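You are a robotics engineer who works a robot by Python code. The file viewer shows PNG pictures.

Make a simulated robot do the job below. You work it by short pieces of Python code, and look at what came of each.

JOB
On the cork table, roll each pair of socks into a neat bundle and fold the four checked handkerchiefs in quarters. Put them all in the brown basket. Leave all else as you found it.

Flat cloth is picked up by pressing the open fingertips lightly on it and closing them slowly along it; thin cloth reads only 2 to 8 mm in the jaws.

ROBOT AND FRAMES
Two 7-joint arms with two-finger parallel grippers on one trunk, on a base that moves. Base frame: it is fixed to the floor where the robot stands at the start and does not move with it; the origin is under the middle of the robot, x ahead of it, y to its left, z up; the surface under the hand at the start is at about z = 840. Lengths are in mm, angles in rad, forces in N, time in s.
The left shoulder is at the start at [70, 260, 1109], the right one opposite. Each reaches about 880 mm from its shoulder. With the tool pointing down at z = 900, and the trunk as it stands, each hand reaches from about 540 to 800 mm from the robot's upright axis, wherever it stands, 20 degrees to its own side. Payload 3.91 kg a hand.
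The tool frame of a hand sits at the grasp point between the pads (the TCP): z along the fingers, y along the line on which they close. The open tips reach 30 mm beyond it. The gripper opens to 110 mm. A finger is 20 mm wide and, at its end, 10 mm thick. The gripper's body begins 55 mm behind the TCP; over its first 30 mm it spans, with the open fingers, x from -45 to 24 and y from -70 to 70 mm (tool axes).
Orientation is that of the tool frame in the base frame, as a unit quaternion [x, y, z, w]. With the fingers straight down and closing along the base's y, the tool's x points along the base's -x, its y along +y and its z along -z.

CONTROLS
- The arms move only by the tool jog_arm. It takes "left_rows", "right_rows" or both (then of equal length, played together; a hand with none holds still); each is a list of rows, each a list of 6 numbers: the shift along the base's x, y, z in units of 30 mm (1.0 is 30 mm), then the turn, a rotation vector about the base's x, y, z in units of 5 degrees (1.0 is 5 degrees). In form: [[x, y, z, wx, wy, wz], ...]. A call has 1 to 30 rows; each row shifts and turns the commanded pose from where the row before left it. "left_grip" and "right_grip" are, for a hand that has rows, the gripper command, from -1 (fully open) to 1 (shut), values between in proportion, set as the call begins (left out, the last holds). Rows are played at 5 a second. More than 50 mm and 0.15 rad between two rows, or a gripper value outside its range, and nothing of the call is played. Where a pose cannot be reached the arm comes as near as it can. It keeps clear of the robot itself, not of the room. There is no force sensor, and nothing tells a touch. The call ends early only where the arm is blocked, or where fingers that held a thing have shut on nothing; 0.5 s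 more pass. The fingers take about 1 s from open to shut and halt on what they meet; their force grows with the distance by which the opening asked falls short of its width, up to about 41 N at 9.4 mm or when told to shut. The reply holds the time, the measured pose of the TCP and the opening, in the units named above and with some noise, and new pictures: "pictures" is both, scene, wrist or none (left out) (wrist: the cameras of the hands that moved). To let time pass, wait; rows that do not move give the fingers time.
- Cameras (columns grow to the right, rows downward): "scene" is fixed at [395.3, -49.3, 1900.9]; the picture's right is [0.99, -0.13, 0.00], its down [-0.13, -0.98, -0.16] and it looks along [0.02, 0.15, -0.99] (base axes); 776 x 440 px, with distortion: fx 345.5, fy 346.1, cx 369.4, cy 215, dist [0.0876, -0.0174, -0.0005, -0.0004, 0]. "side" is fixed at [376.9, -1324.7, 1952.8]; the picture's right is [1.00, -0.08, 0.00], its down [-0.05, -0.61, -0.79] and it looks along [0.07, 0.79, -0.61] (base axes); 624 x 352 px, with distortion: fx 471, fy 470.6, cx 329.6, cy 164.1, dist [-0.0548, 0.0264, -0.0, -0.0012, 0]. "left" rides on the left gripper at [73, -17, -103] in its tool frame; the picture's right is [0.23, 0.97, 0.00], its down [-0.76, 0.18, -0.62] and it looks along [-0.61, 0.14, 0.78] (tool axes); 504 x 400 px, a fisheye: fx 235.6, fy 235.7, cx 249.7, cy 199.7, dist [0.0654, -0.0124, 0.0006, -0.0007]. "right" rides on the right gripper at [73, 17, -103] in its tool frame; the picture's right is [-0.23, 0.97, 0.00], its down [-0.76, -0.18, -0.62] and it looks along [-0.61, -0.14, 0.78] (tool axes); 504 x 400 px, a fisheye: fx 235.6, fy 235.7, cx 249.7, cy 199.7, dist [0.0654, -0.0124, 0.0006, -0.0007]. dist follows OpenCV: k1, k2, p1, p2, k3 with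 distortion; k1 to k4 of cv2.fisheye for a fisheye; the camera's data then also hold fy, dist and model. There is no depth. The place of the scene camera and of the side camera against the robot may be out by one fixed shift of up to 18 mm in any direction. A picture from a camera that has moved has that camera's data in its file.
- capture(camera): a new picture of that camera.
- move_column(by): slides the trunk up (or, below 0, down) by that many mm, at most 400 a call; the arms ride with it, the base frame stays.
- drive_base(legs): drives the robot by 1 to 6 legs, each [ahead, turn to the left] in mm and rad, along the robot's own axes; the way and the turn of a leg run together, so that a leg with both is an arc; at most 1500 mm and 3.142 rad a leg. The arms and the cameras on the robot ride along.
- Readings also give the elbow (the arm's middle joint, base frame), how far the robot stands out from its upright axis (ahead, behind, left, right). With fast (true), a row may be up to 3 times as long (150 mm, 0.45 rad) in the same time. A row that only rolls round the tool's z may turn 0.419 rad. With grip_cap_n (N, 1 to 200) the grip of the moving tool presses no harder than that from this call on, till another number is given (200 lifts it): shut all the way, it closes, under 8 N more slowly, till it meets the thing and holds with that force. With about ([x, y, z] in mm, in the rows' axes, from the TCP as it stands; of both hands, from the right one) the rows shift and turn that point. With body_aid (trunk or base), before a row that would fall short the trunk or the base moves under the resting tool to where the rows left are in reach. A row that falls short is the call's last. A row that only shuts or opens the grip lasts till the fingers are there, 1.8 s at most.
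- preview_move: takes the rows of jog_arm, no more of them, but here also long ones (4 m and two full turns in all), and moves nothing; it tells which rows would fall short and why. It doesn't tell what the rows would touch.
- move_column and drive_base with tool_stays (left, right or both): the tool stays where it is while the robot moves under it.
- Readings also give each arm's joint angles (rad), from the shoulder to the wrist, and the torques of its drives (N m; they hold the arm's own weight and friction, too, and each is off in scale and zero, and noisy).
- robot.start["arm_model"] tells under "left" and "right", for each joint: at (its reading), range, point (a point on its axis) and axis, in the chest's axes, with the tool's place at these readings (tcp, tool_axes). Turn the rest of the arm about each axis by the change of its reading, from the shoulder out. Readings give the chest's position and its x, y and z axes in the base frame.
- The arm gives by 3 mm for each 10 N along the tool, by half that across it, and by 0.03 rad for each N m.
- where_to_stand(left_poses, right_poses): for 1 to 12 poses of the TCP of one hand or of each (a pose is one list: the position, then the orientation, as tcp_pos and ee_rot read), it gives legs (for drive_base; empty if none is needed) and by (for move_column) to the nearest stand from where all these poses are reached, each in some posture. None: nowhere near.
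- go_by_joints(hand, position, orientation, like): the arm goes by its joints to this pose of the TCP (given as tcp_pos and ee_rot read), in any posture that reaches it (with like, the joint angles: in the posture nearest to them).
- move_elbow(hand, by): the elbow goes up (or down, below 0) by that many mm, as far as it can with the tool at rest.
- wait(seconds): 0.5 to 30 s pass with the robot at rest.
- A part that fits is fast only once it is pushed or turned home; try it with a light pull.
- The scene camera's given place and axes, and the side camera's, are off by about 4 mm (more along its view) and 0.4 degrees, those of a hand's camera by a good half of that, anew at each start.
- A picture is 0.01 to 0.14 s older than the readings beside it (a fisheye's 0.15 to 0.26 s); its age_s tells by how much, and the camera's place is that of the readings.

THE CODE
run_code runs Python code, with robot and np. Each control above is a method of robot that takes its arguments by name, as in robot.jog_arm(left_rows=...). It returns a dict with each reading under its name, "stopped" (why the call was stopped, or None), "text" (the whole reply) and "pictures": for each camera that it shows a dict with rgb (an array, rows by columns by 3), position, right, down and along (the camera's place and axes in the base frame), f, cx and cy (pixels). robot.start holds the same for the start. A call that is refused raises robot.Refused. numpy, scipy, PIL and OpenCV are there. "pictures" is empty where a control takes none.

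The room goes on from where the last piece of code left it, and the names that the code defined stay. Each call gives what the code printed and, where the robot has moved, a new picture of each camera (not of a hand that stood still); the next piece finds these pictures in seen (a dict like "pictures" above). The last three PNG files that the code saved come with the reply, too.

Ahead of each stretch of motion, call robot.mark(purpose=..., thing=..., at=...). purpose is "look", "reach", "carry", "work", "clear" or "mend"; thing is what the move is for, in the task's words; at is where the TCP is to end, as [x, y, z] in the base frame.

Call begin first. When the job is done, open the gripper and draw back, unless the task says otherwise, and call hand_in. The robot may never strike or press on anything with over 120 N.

Request:
begin()

```text
The code runs in /workdir/runs/start0.
time: 0.0
left_tcp_pos: [399.0, 457.3, 1060.0]
left_ee_rot: [-0.001, 1.0, 0.001, -0.002]
left_gripper_width: 110.0
left_joint angles: [-0.258, 2.299, 0.382, 2.026, -1.255, 0.635, 2.37]
left_joint torques: [11.35, 12.32, 6.42, -3.28, 0.0, -0.1, 0.04]
left_elbow: [163.9, 535.0, 1353.0]
right_tcp_pos: [456.1, 26.3, 986.6]
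right_ee_rot: [0.0, 1.0, -0.001, 0.0]
right_gripper_width: 110.0
right_joint angles: [2.417, -0.187, -2.272, 1.756, -0.564, 0.677, -2.719]
right_joint torques: [14.41, 6.7, 0.57, -6.59, -0.26, 0.22, 0.0]
right_elbow: [328.0, -167.0, 1371.0]
trunk travel left (down, up): [-619.0, 321.0]
robot x, y, heading: [1.7, -4.9, 0.005]
stands out: [510.0, 280.0, 620.0, 330.0]
chest position: [0.2, 0.2, 1108.5]
chest axes: [[1.0, 0.0, -0.0001], [0.0, 1.0, -0.0002], [0.0001, 0.0002, 1.0]]
at 0 s; pictures: scene, right, left, side
```

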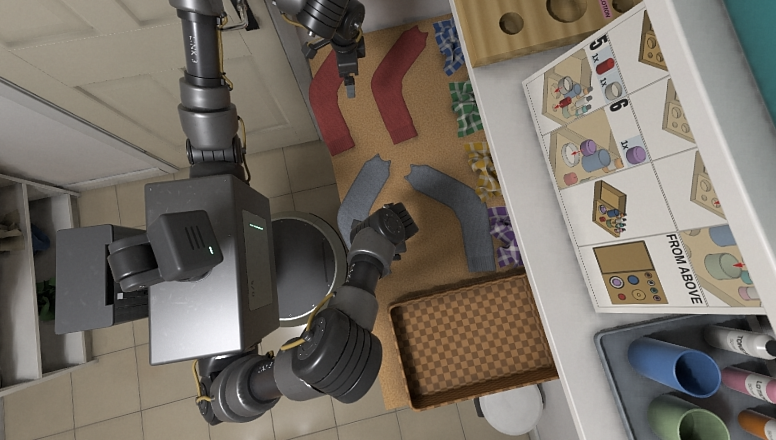

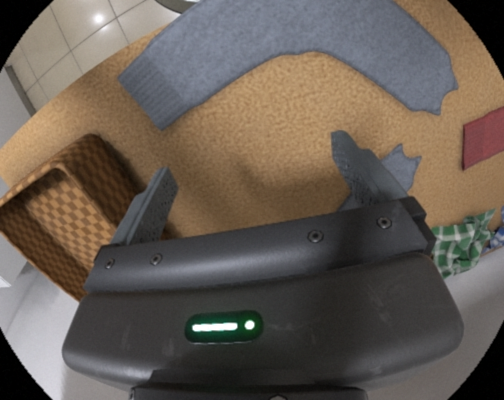

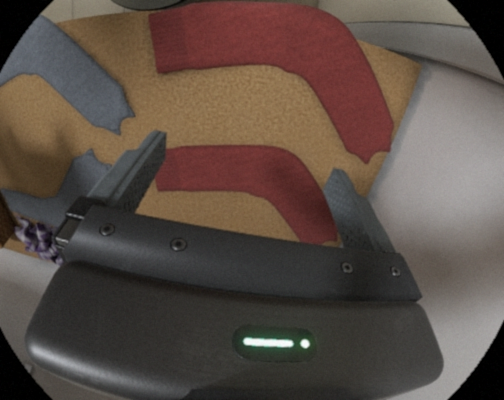

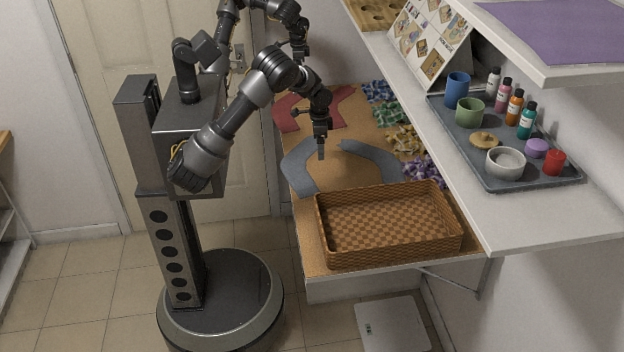

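```python
from PIL import Image
import cv2, json
print(robot.start.keys())
P=robot.start['pictures']
for k,v in P.items():
    print(k,{a:(b if a!='rgb' else b.shape) for a,b in v.items()})
print(robot.start['arm_model'])
def up(rgb,name,box=None,s=3):
    im=Image.fromarray(rgb)
    if box: im=im.crop(box)
    im=im.resize((int(im.width*s),int(im.height*s)),Image.LANCZOS)
    im.save(name)
up(P['scene']['rgb'],'a.png',(280,0,600,440),3)
up(P['side']['rgb'],'b.png',(240,40,520,310),4)
```

```text
dict_keys(['stopped', 'text', 'time', 'left_tcp_pos', 'left_ee_rot', 'left_gripper_width', 'left_joint angles', 'left_joint torques', 'left_elbow', 'right_tcp_pos', 'right_ee_rot', 'right_gripper_width', 'right_joint angles', 'right_joint torques', 'right_elbow', 'trunk travel left (down, up)', 'robot x, y, heading', 'stands out', 'chest position', 'chest axes', 'pictures', 'arm_model'])
scene {'position': array([ 395.3,  -49.3, 1900.9]), 'right': array([ 0.991 , -0.1341,  0.    ]), 'down': array([-0.1325, -0.9788, -0.1563]), 'along': array([ 0.021 ,  0.1549, -0.9877]), 'f': 345.5, 'cx': 369.4, 'cy': 215.0, 'fy': 346.1, 'dist': array([ 0.0876, -0.0174, -0.0005, -0.0004,  0.    ]), 'model': 'radial', 'age_s': 0.024, 'rgb': (440, 776, 3)}
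right {'position': array([ 383.2,   43.6, 1090.5]), 'right': array([ 0.2275,  0.9738, -0.0028]), 'down': array([ 0.7616, -0.1762,  0.6236]), 'along': array([ 0.6068, -0.1439, -0.7817]), 'f': 235.6, 'cx': 249.7, 'cy': 199.7, 'fy': 235.7, 'dist': array([ 0.0654, -0.0124,  0.0006, -0.0007]), 'model': 'fisheye', 'age_s': 0.179, 'rgb': (400, 504, 3)}
left {'position': array([ 325.6,  440.5, 1162.6]), 'right': array([-2.294e-01,  9.733e-01,  8.000e-04]), 'down': array([0.7628, 0.1793, 0.6213]), 'along': array([ 0.6045,  0.1432, -0.7836]), 'f': 235.6, 'cx': 249.7, 'cy': 199.7, 'fy': 235.7, 'dist': array([ 0.0654, -0.0124,  0.0006, -0.0007]), 'model': 'fisheye', 'age_s': 0.166, 'rgb': (400, 504, 3)}
side {'position': array([  376.9, -1324.7,  1952.8]), 'right': array([ 0.9964, -0.0848,  0.    ]), 'down': array([-0.052 , -0.6112, -0.7898]), 'along': array([ 0.067 ,  0.7869, -0.6134]), 'f': 471.0, 'cx': 329.6, 'cy': 164.1, 'fy': 470.6, 'dist': array([-0.0548,  0.0264, -0.    , -0.0012,  0.    ]), 'model': 'radial', 'age_s': 0.035, 'rgb': (352, 624, 3)}
{'left': {'at': [-0.25796, 2.29895, 0.38275, 2.0258, -1.25542, 0.63443, 2.37033], 'range': [[-1.15192, 2.96706], [-0.40143, 2.56563], [-2.56563, 2.56563], [0.03491, 2.51327], [-1.46608, 1.46608], [-2.00713, 2.00713], [-3.00197, 3.00197]], 'point': [[69.9, 187.5, 0.1], [69.9, 259.9, 0.1], [89.1, 344.6, 73.2], [164.1, 534.6, 244.7], [366.5, 424.1, 204.3], [399.2, 456.3, 141.9], [399.1, 456.4, 86.9]], 'axis': [[0.0, -1.0, -0.0002], [0.967, 0.0001, -0.2549], [-0.1696, -0.7462, -0.6437], [0.1846, 0.6175, -0.7646], [-0.5778, -0.5611, -0.5927], [-0.6986, 0.7155, 0.0035], [0.0025, -0.0025, 1.0]], 'slides': [False, False, False, False, False, False, False], 'tcp': [398.7, 456.8, -48.1], 'tool_axes': [[-1.0, -0.0021, 0.0025], [-0.0021, 1.0, 0.0025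], [-0.0025, 0.0025, -1.0]]}, 'right': {'at': [2.41815, -0.18605, -2.27224, 1.7551, -0.56426, 0.67736, -2.71957], 'range': [[-1.15192, 2.96706], [-0.40143, 2.56563], [-2.56563, 2.56563], [0.03491, 2.51327], [-1.46608, 1.46608], [-2.00713, 2.00713], [-3.00197, 3.00197]], 'point': [[69.9, -188.1, 0.0], [69.9, -260.4, 0.0], [143.7, -239.4, 83.7], [328.1, -167.2, 262.3], [411.5, 6.1, 128.8], [455.8, 26.0, 68.4], [455.8, 25.9, 13.4]], 'axis': [[0.0, -1.0, -0.0002], [0.7496, 0.0002, -0.6619], [0.6505, 0.1848, 0.7367], [-0.6516, 0.6341, 0.4163], [0.711, 0.3193, 0.6265], [-0.4093, 0.9124, -0.0005], [0.0, -0.0006, -1.0]], 'slides': [False, False, False, False, False, False, False], 'tcp': [455.8, 25.9, -121.6], 'tool_axes': [[-1.0, 0.0003, 0.0], [0.0003, 1.0, -0.0006], [0.0, -0.0006, -1.0]]}}
at 0 s; pictures: a.png, b.png
```

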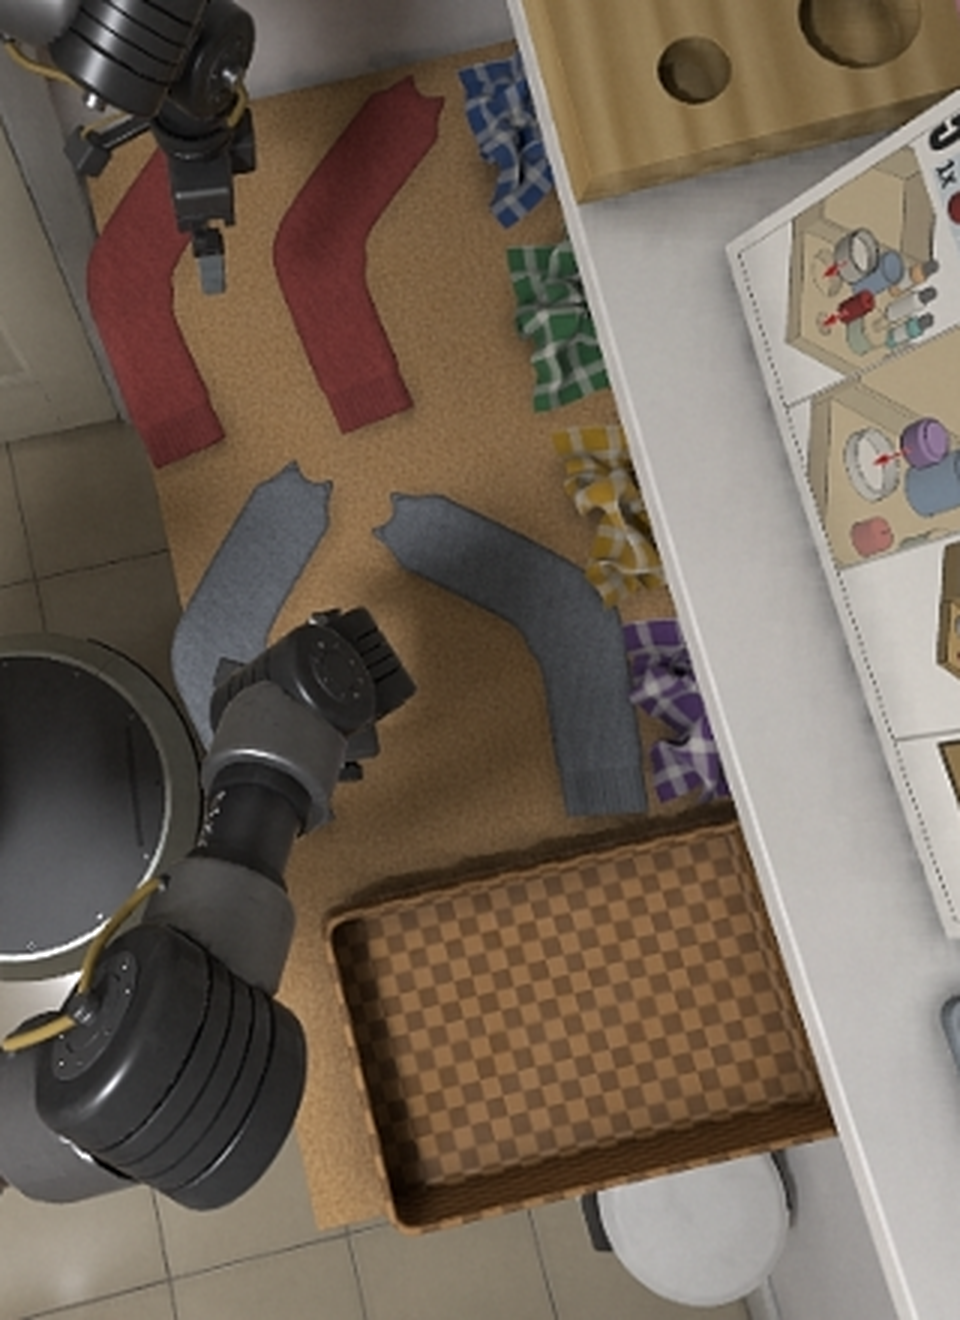

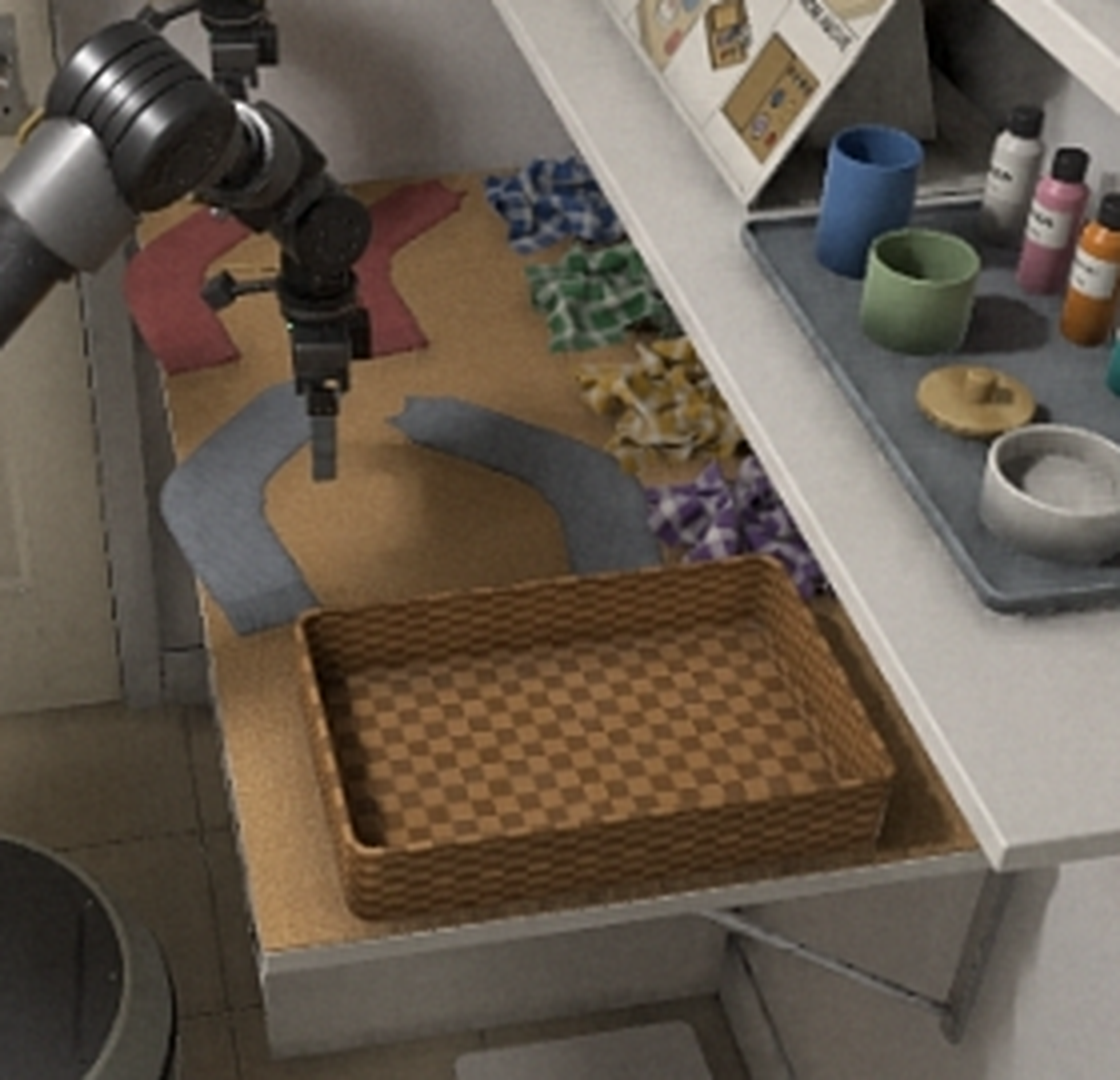

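```python
from PIL import ImageDraw
def K(c): return np.array([[c['f'],0,c['cx']],[0,c.get('fy',c['f']),c['cy']],[0,0,1.]])
def Rm(c): return np.array([c['right'],c['down'],c['along']],float)
def proj(c,pts):
    pts=np.asarray(pts,float).reshape(-1,3)
    q=(pts-np.array(c['position']))@Rm(c).T
    d=np.array(c['dist'],float)
    if c['model']=='fisheye':
        r=np.hypot(q[:,0],q[:,1])+1e-9; th=np.arctan2(r,q[:,2])
        td=th*(1+d[0]*th**2+d[1]*th**4+d[2]*th**6+d[3]*th**8)
        x=q[:,0]/r*td;y=q[:,1]/r*td
        x[th>1.5]=1e3
    else:
        x=q[:,0]/q[:,2];y=q[:,1]/q[:,2];r2=x*x+y*y
        k=1+d[0]*r2+d[1]*r2**2+d[4]*r2**3
        x,y=x*k+2*d[2]*x*y+d[3]*(r2+2*x*x),y*k+d[2]*(r2+2*y*y)+2*d[3]*x*y
        x[r2>2.5]=1e3
    return np.stack([c['f']*x+c['cx'],c['fy']*y+c['cy']],1)
def ray(c,u,v):
    p=np.array([[[u,v]]],float)
    if c['model']=='fisheye':
        d=np.array(c['dist'],float)
        x=(u-c['cx'])/c['f'];y=(v-c['cy'])/c['fy'];td=np.hypot(x,y)+1e-9;th=td
        for i in range(30): th=td/(1+d[0]*th**2+d[1]*th**4+d[2]*th**6+d[3]*th**8)
        q=np.array([np.sin(th)*x/td,np.sin(th)*y/td,np.cos(th)])
    else:
        n=cv2.undistortPoints(p,K(c),np.array(c['dist'],float))[0,0]
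        q=np.array([n[0],n[1],1.])
    r=Rm(c).T@q
    return r/np.linalg.norm(r)
def hit(c,u,v,z=840):
    r=ray(c,u,v);p=np.array(c['position'],float)
    return p+r*(z-p[2])/r[2]
def tri(obs):
    A=np.zeros((3,3));b=np.zeros(3)
    for c,u,v in obs:
        r=ray(c,u,v);M=np.eye(3)-np.outer(r,r);A+=M;b+=M@np.array(c['position'])
    p=np.linalg.solve(A,b)
    return p.round(1),[round(float(np.linalg.norm(np.cross(p-np.array(c['position']),ray(c,u,v)))),1) for c,u,v in obs]
def ortho(c,xr=(250,950),yr=(-500,750),z=840,s=1.0,grid=50,name=None):
    # picture: up = +x, left = +y
    xs=np.arange(xr[1],xr[0],-1/s);ys=np.arange(yr[1],yr[0],-1/s)
    Y,X=np.meshgrid(ys,xs)
    uv=proj(c,np.stack([X.ravel(),Y.ravel(),np.full(X.size,z)],1)).astype(np.float32)
    im=cv2.remap(c['rgb'],uv[:,0].reshape(X.shape),uv[:,1].reshape(X.shape),cv2.INTER_CUBIC)
    if grid:
        I=Image.fromarray(im);D=ImageDraw.Draw(I,'RGBA')
        for x in range(int(np.ceil(xr[0]/grid)*grid),int(xr[1])+1,grid):
            v=(xr[1]-x)*s;D.line([(0,v),(I.width,v)],fill=(255,255,255,60));D.text((2,v),str(x),fill=(255,255,0,255))
        for y in range(int(np.ceil(yr[0]/grid)*grid),int(yr[1])+1,grid):
            u=(yr[1]-y)*s;D.line([(u,0),(u,I.height)],fill=(255,255,255,60));D.text((u+2,2),str(y),fill=(255,255,0,255))
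        im=np.array(I)
    if name: Image.fromarray(im).save(name)
    return im
S=P['scene'];SD=P['side']
ortho(S,name='a.png',s=1.2);ortho(SD,name='b.png',s=1.2)
# table corner, basket rim corners
print('table corner',tri([(S,280+318/3,1228/3),(SD,240+265/4,40+955/4)]))
print('basket near-left',tri([(S,280+330/3,915/3),(SD,240+298/4,40+615/4)]))
print('basket near-right',tri([(S,280+402/3,1232/3),(SD,240+352/4,40+850/4)]))
print('red cuff',tri([(S,280+412/3,405/3),(SD,240+428/4,40+346/4)]))
print('grey toe',tri([(S,280+373/3,530/3),(SD,240+388/4,40+421/4)]))
# shelf edge: intersection of 2 planes
def line2(c1,a1,a2,c2,b1,b2):
    n2=np.cross(ray(c2,*b1),ray(c2,*b2));p2=np.array(c2['position'])
    out=[]
    for a in (a1,a2):
        r=ray(c1,*a);p=np.array(c1['position']);out.append((p+r*((p2-p)@n2)/(r@n2)).round())
    return out
print('shelf',line2(S,(280+508/3,0),(280+900/3,1319/3),SD,(240+497/4,40),(240+1000/4,40+862/4)))
print('tray corner',tri([(S,595,338),(SD,240+745/4,40+228/4)]))
```

```text
table corner (array([ 386.9, -434.8,  834.5]), [3.4, 3.4])
basket near-left (array([ 432.7, -150.9,  916.7]), [6.2, 6.2])
basket near-right (array([ 455.7, -415.3,  922.1]), [5.9, 5.9])
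red cuff (array([598.8, 350.4, 846.7]), [4.7, 4.7])
grey toe (array([541.1, 223.1, 841.5]), [2.3, 2.3])
shelf [array([ 628.,  466., 1255.]), array([ 691., -353., 1276.])]
tray corner (array([ 742.8, -202.6, 1297.3]), [0.5, 0.5])
at 0 s; pictures: a.png, b.png
```

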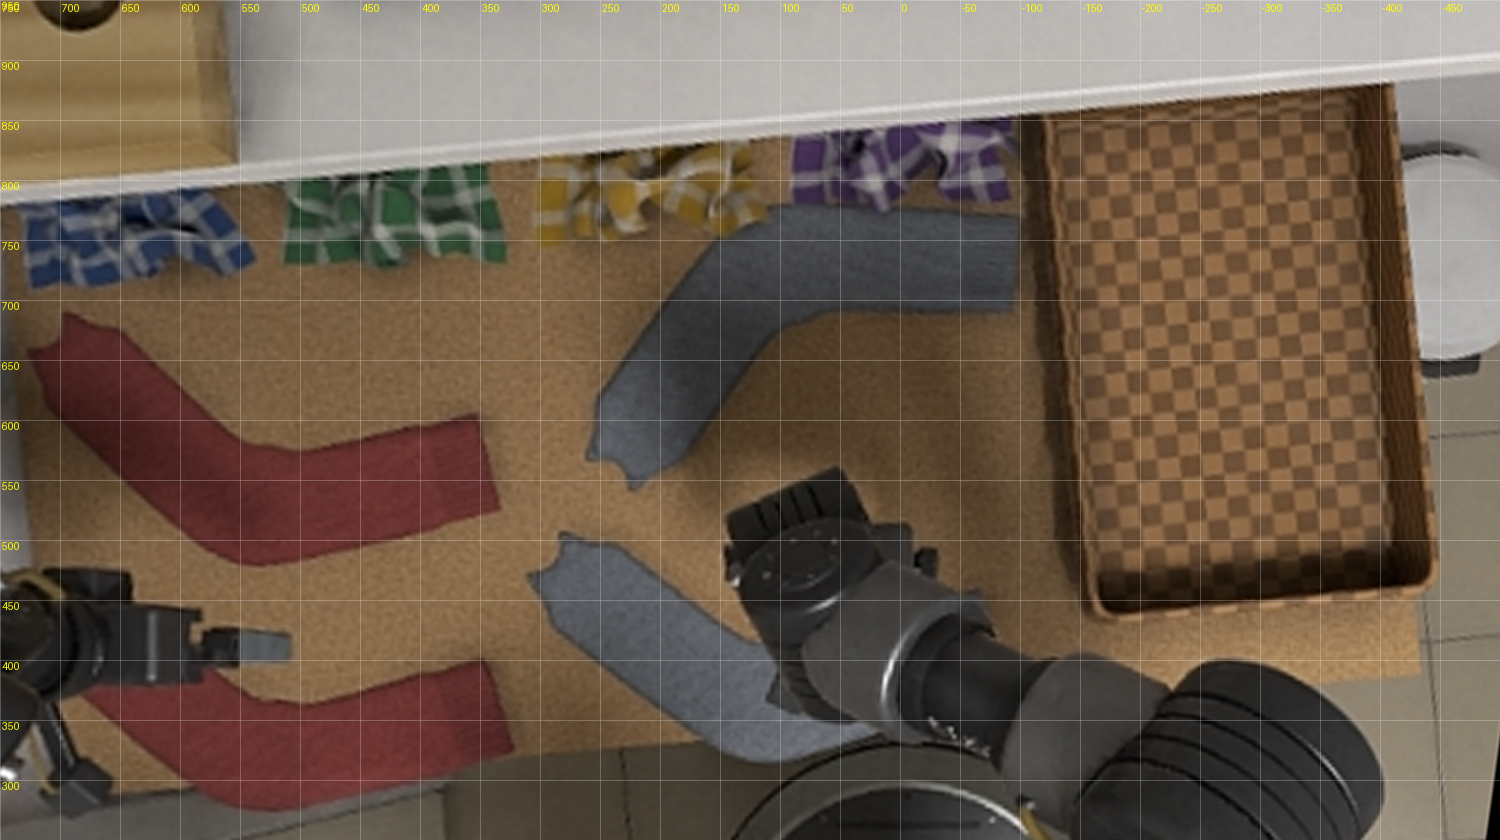

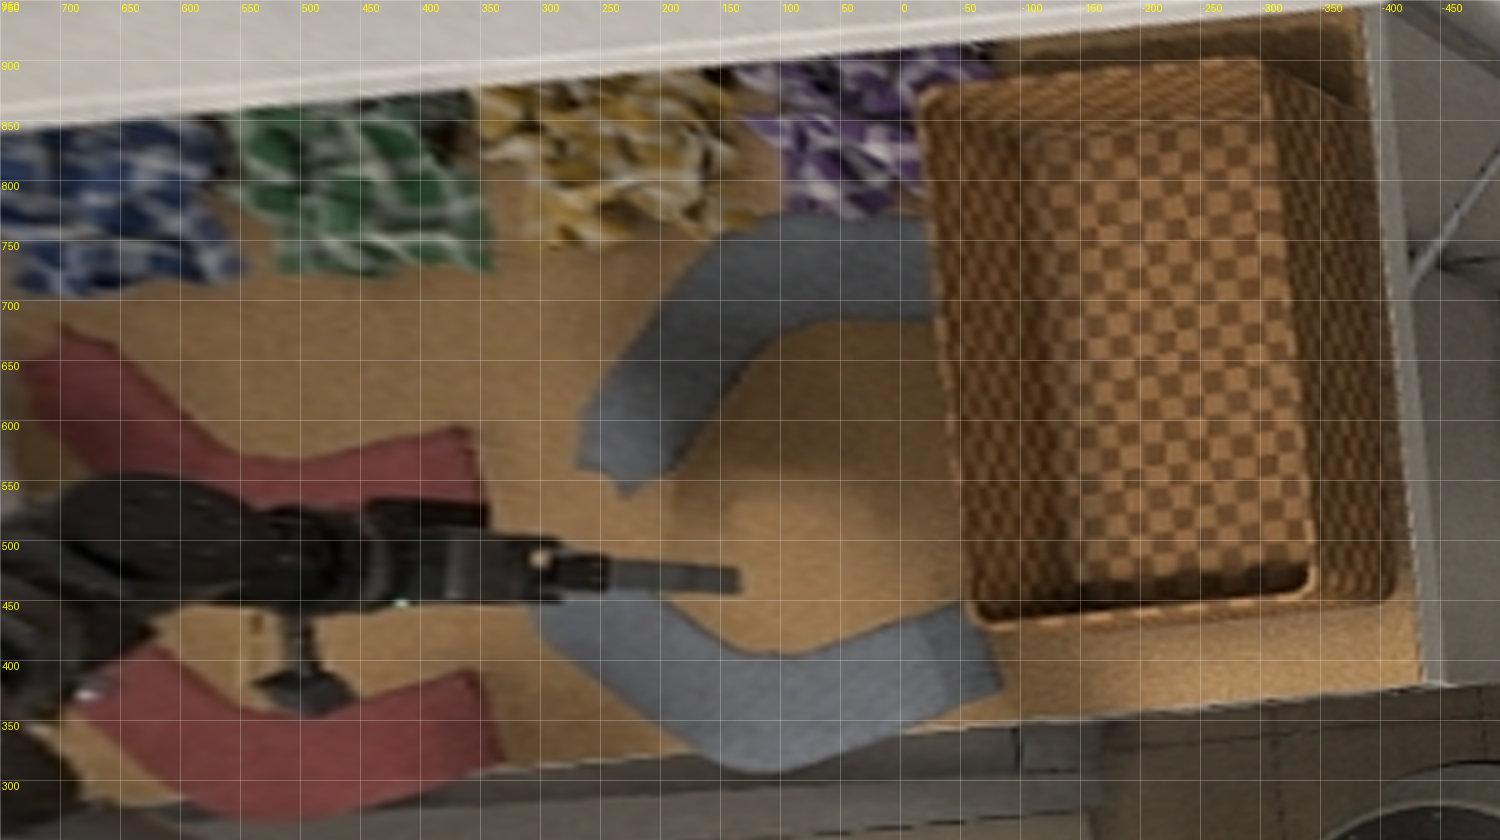

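```python
import time
ortho(P['right'],xr=(250,950),yr=(-250,550),name='a.png',s=1.6)
ortho(P['left'],xr=(250,950),yr=(0,800),name='b.png',s=1.6)
A=Image.new('RGB',(504*3,400*3));A.paste(Image.fromarray(P['right']['rgb']).resize((1512,1200),Image.LANCZOS),(0,0));A.save('c.png')
```

```text
at 0 s; pictures: a.png, b.png, c.png
```

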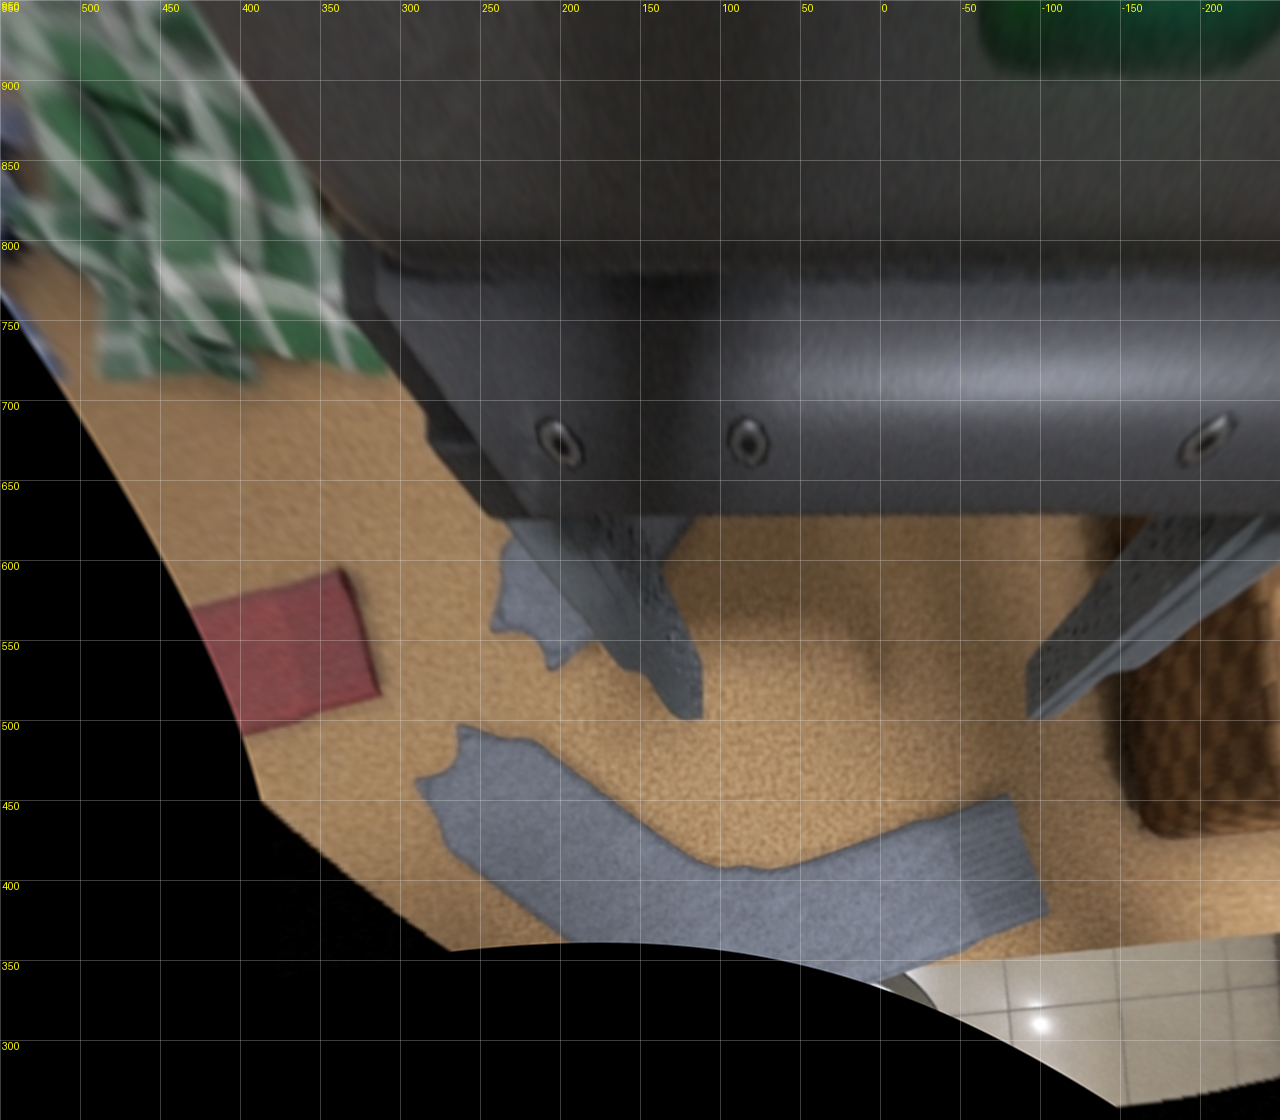

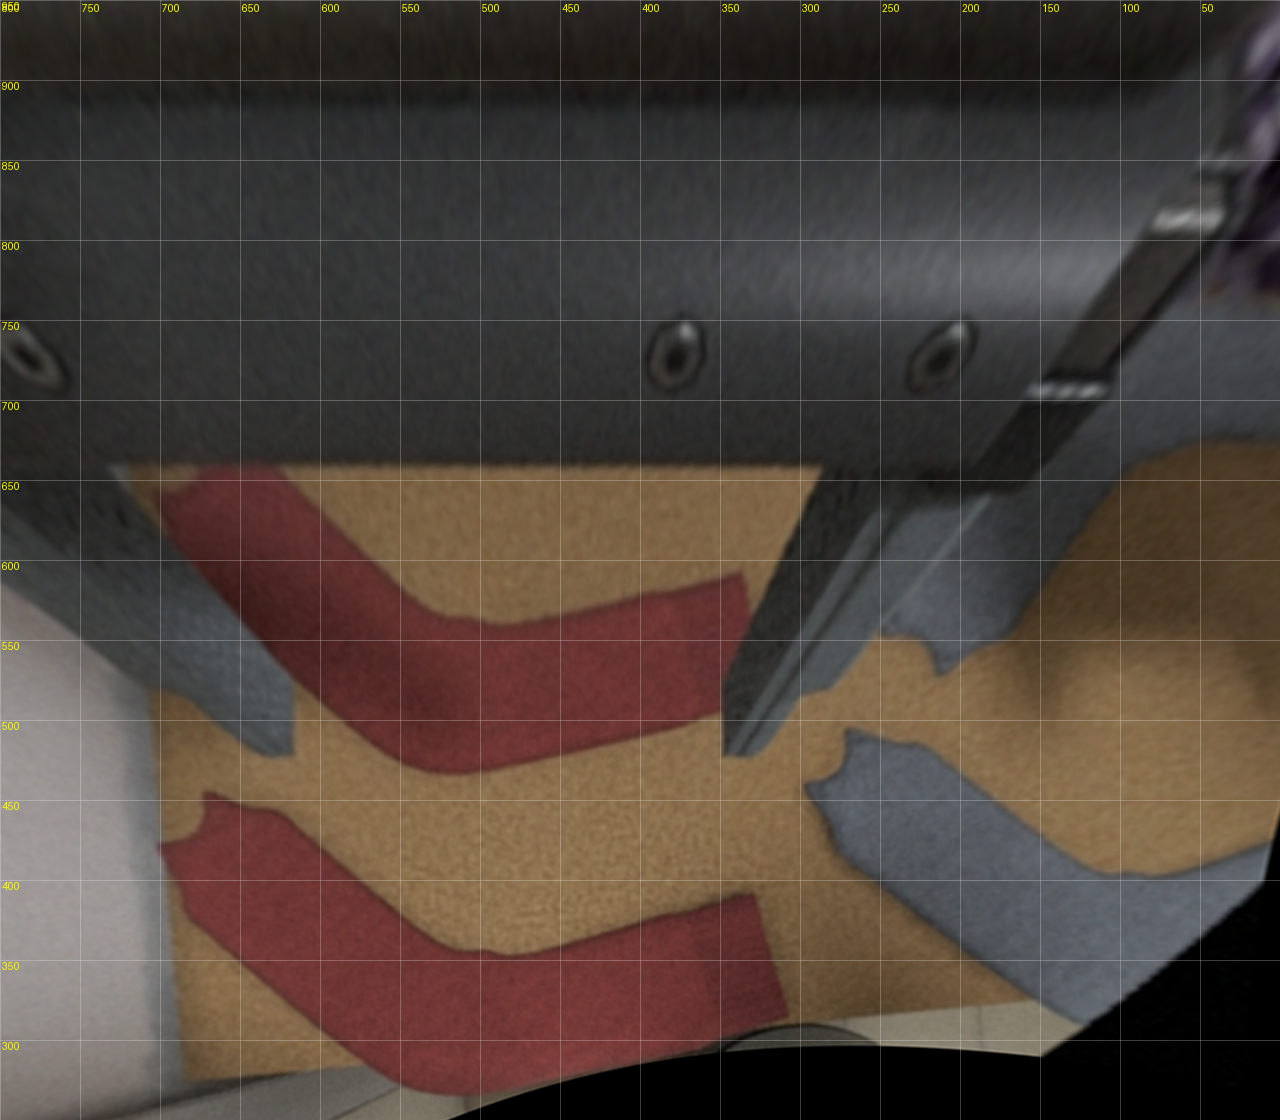

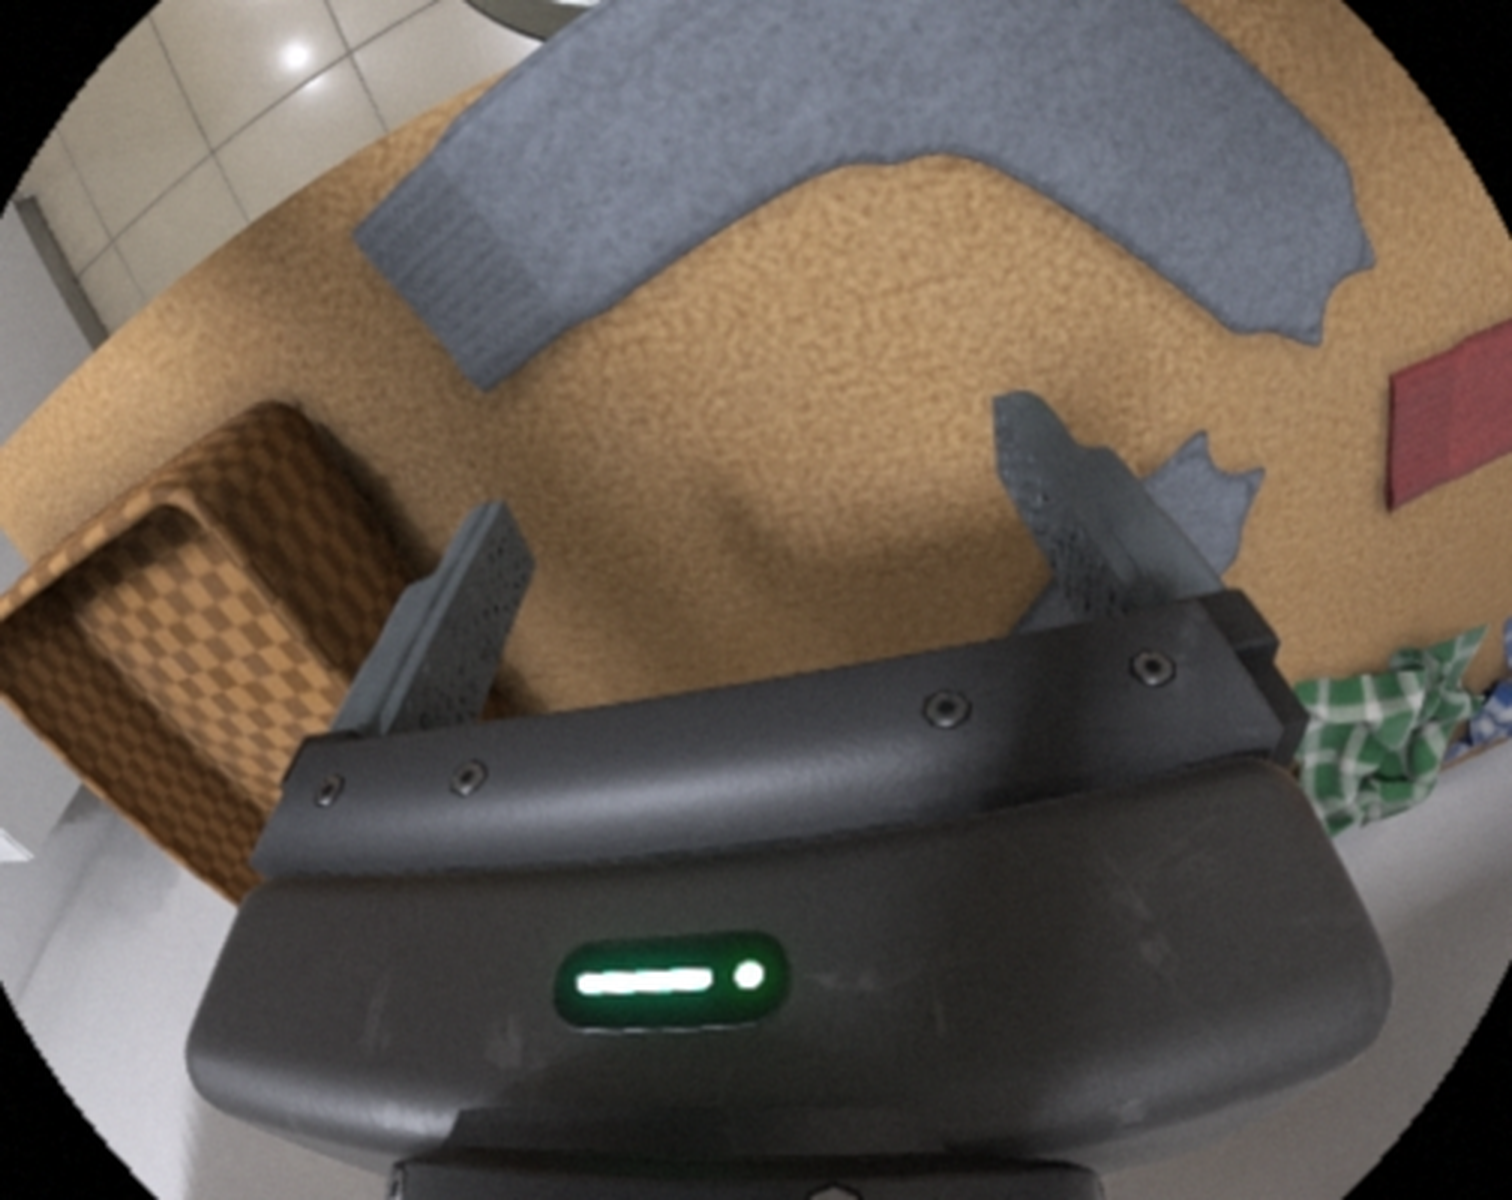

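```python
from scipy.spatial.transform import Rotation as Rot, Slerp
from scipy.optimize import least_squares
OFF={'scene':np.array([-9.,-17,0]),'side':np.array([-2.,-17,0])}
def fix(name,c):
    c=dict(c)
    if name in OFF: c['position']=np.array(c['position'])+OFF[name]
    return c
def cap(name):
    r=robot.capture(camera=name); return fix(name,r['pictures'][name])
S=fix('scene',P['scene']);SD=fix('side',P['side'])
for uv in [(330,915),(402,1232),(740,815),(835,1135)]:
    print('rim',hit(S,280+uv[0]/3,uv[1]/3,918).round())
ST=dict(robot.start)
AM=robot.start['arm_model']
def fk(h,q,chest=None):
    m=AM[h];R=np.eye(3);t=np.zeros(3);pts=[]
    for i in range(7):
        p=np.array(m['point'][i]);a=np.array(m['axis'][i]);a=a/np.linalg.norm(a)
        pts.append(R@p+t)
        Ri=Rot.from_rotvec(a*(q[i]-m['at'][i])).as_matrix()
        t=t+R@(p-Ri@p);R=R@Ri
    pts.append(R@np.array(m['tcp'])+t)
    Rt=R@np.array(m['tool_axes']).T
    c=np.array(ST['chest position']) if chest is None else np.array(chest)
    A=np.array(ST['chest axes']).T
    return np.array(pts)@A.T+c,A@Rt
def ik(h,p,R,q0=None,chest=None,w=3):
    q0=np.array(ST[h+'_joint angles'] if q0 is None else q0);rg=np.array(AM[h]['range'])
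    def f(q):
        pts,Rt=fk(h,q,chest)
        return np.r_[pts[-1]-p,300*Rot.from_matrix(Rt@R.T).as_rotvec(),w*(q-q0)]
    s=least_squares(f,np.clip(q0,rg[:,0]+.03,rg[:,1]-.03),bounds=(rg[:,0]+.02,rg[:,1]-.02))
    return s.x,np.linalg.norm(s.fun[:6])
R0=np.diag([-1.,1,-1])
def ori(yaw=0,roll=0,pitch=0):
    # yaw about z; roll: about the yawed x (+ : tips toward +y); pitch: + tips toward +x (deg)
    return (Rot.from_euler('z',yaw,degrees=True)*Rot.from_euler('x',roll,degrees=True)*Rot.from_euler('y',-pitch,degrees=True)).as_matrix()@R0
def meas(h): return np.array(ST[h+'_tcp_pos'],float),Rot.from_quat(ST[h+'_ee_rot']).as_matrix()
CMD={h:meas(h) for h in('left','right')}
def tip2tcp(p,R): return np.array(p,float)-30*R[:,2]
def tip(h): p,R=meas(h);return p+30*R[:,2]
def gw(w): return float(np.clip(1-2*w/110,-1,1))
from scipy.interpolate import PchipInterpolator
def curve(h,wps):
    p0,Ra=CMD[h]
    T=[p0+30*Ra[:,2]]+[np.array(w[0],float) for w in wps];Rs=[Ra]
    for w in wps: Rs.append(Rs[-1] if w[1] is None else w[1])
    return np.array(T),Rot.from_matrix(np.array(Rs))
def plan(left=None,right=None,v=40,wv=7.5,n=None):
    # way points are fingertip places; both hands share the timing
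    W={h:w for h,w in(('left',left),('right',right)) if w}
    C={h:curve(h,w) for h,w in W.items()}
    m=len(next(iter(W.values())))
    d=np.zeros(m)
    for h,(T,Rs) in C.items():
        d=np.maximum(d,np.linalg.norm(np.diff(T,axis=0),axis=1)/v)
        d=np.maximum(d,np.degrees((Rs[1:]*Rs[:-1].inv()).magnitude())/wv)
    d=np.maximum(d,.3);s=np.r_[0,np.cumsum(d)]
    N=n or int(np.ceil(s[-1]))+1
    while True:
        wgt=np.ones(N)
        if N>2: wgt[0]=.6;wgt[-1]=.5
        u=np.clip(np.r_[0,np.cumsum(wgt)]/wgt.sum()*s[-1],0,s[-1])
        out={};ok=True
        for h,(T,Rs) in C.items():
            pt=PchipInterpolator(s,T)(u);Rr=Slerp(s,Rs)(u)
            pc=pt-30*Rr.as_matrix()[:,:,2]
            dp=np.diff(pc,axis=0);dr=(Rr[1:]*Rr[:-1].inv()).as_rotvec()
            if np.linalg.norm(dp,axis=1).max()>49 or np.linalg.norm(dr,axis=1).max()>.147: ok=False
            out[h]=(np.c_[dp/30,np.degrees(dr)/5],pc[-1],Rr[-1].as_matrix())
        if ok: return out
        N+=1
def ypr(R):
    e=Rot.from_matrix(R@R0.T).as_euler('ZXY',degrees=True);return np.array([e[0],e[1],-e[2]]).round(1)
def show(hs=('left','right')):
    for h in hs:
        p,R=meas(h);cp,cR=CMD[h]
        print(h,'tip',tip(h).round(1),'cmd',(cp+30*cR[:,2]).round(1),'ypr',ypr(R),'w',ST[h+'_gripper_width'],'q',np.round(ST[h+'_joint angles'],2),'elb',ST[h+'_elbow'],'tq',ST[h+'_joint torques'])
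def upd(r):
    global LAST
    LAST=r
    for k,x in r.items():
        if k not in('pictures',): ST[k]=x
    if r.get('stopped'): print('STOPPED',r['stopped'],r['text'][:600])
    return r
def pv(left=None,right=None,**k):
    o=plan(left,right,**k)
    r=robot.preview_move(**{h+'_rows':o[h][0][:30].tolist() for h in o});print(len(next(iter(o.values()))[0]),'rows;',r['text'][:700]);return r
def go(left=None,right=None,gl=None,gr=None,v=40,wv=7.5,n=None,pics='none',quiet=False,**kw):
    o=plan(left,right,v,wv,n);N=len(next(iter(o.values()))[0])
    for a in range(0,N,30):
        args={h+'_rows':o[h][0][a:a+30].tolist() for h in o}
        if gl is not None: args['left_grip']=gw(gl)
        if gr is not None: args['right_grip']=gw(gr)
        r=upd(robot.jog_arm(pictures=pics if a+30>=N else 'none',**args,**kw))
        if r.get('stopped'):
            for h in o: CMD[h]=meas(h)
            show(o.keys());raise RuntimeError('stopped')
    for h in o: CMD[h]=(o[h][1],o[h][2])
    if not quiet: show(o.keys())
    return r
def grip(gl=None,gr=None,n=1,pics='none',quiet=False,**kw):
    args={}
    if gl is not None: args.update(left_rows=[[0]*6]*n,left_grip=gw(gl))
    if gr is not None: args.update(right_rows=[[0]*6]*n,right_grip=gw(gr))
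    r=upd(robot.jog_arm(pictures=pics,**args,**kw))
    if not quiet: show([h for h,g in(('left',gl),('right',gr)) if g is not None])
    return r
def mark(purpose,thing,tp): robot.mark(purpose=purpose,thing=thing,at=[float(tp[0]),float(tp[1]),float(tp[2])+30])
print(np.round(fk('left',ST['left_joint angles'])[0]))
ortho(S,xr=(280,850),yr=(-200,400),s=2.2,name='a.png')
pv(left=[((585,175,900),ori(-66))],right=[((700,-70,900),ori(-66))])
for h,p in(('left',(585,175,840)),('right',(700,-70,840))):
    R=ori(-66);q,e=ik(h,tip2tcp(p,R),R);print(h,q.round(2),e,fk(h,q)[0][3:].round())
```

```text
rim [ 430. -168.  918.]
rim [ 453. -434.  918.]
rim [ 816. -127.  918.]
rim [ 835. -402.  918.]
[[  70.  188. 1109.]
 [  70.  260. 1109.]
 [  89.  345. 1182.]
 [ 164.  535. 1353.]
 [ 367.  424. 1313.]
 [ 399.  457. 1250.]
 [ 399.  457. 1195.]
 [ 399.  457. 1060.]]
11 rows; left hand would fall short: row 8, 9, 10, 11 (row 8: joint 1, 2, 5 at its end (1 is at the shoulder); short by 19.0 mm and 0.052 rad; another posture of the arm reaches the last pose; with body_aid the robot looks for a place from which the rows are in reach)
right hand would fall short: row 10, 11 (row 10: joint 3 at its end (1 is at the shoulder); short by 9.0 mm and 0.035 rad; another posture of the arm reaches the last pose; with body_aid the robot looks for a place from which the rows are in reach)
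left [-1.13  2.55  1.01  1.85 -0.99  0.22  1.67] 94.62444484288444 [[ 374.  451. 1233.]
 [ 500.  269. 1156.]
 [ 524.  263. 1082.]
 [ 529.  254. 1028.]
 [ 543.  232.  896.]]
right [ 1.74 -0.27 -2.55  0.51 -1.05  0.94 -2.59] 10.492269247829602 [[ 430. -144. 1143.]
 [ 636.  -40. 1105.]
 [ 689.  -74. 1060.]
 [ 690.  -74. 1005.]
 [ 693.  -72.  870.]]
at 0 s; pictures: scene, side, a.png
```

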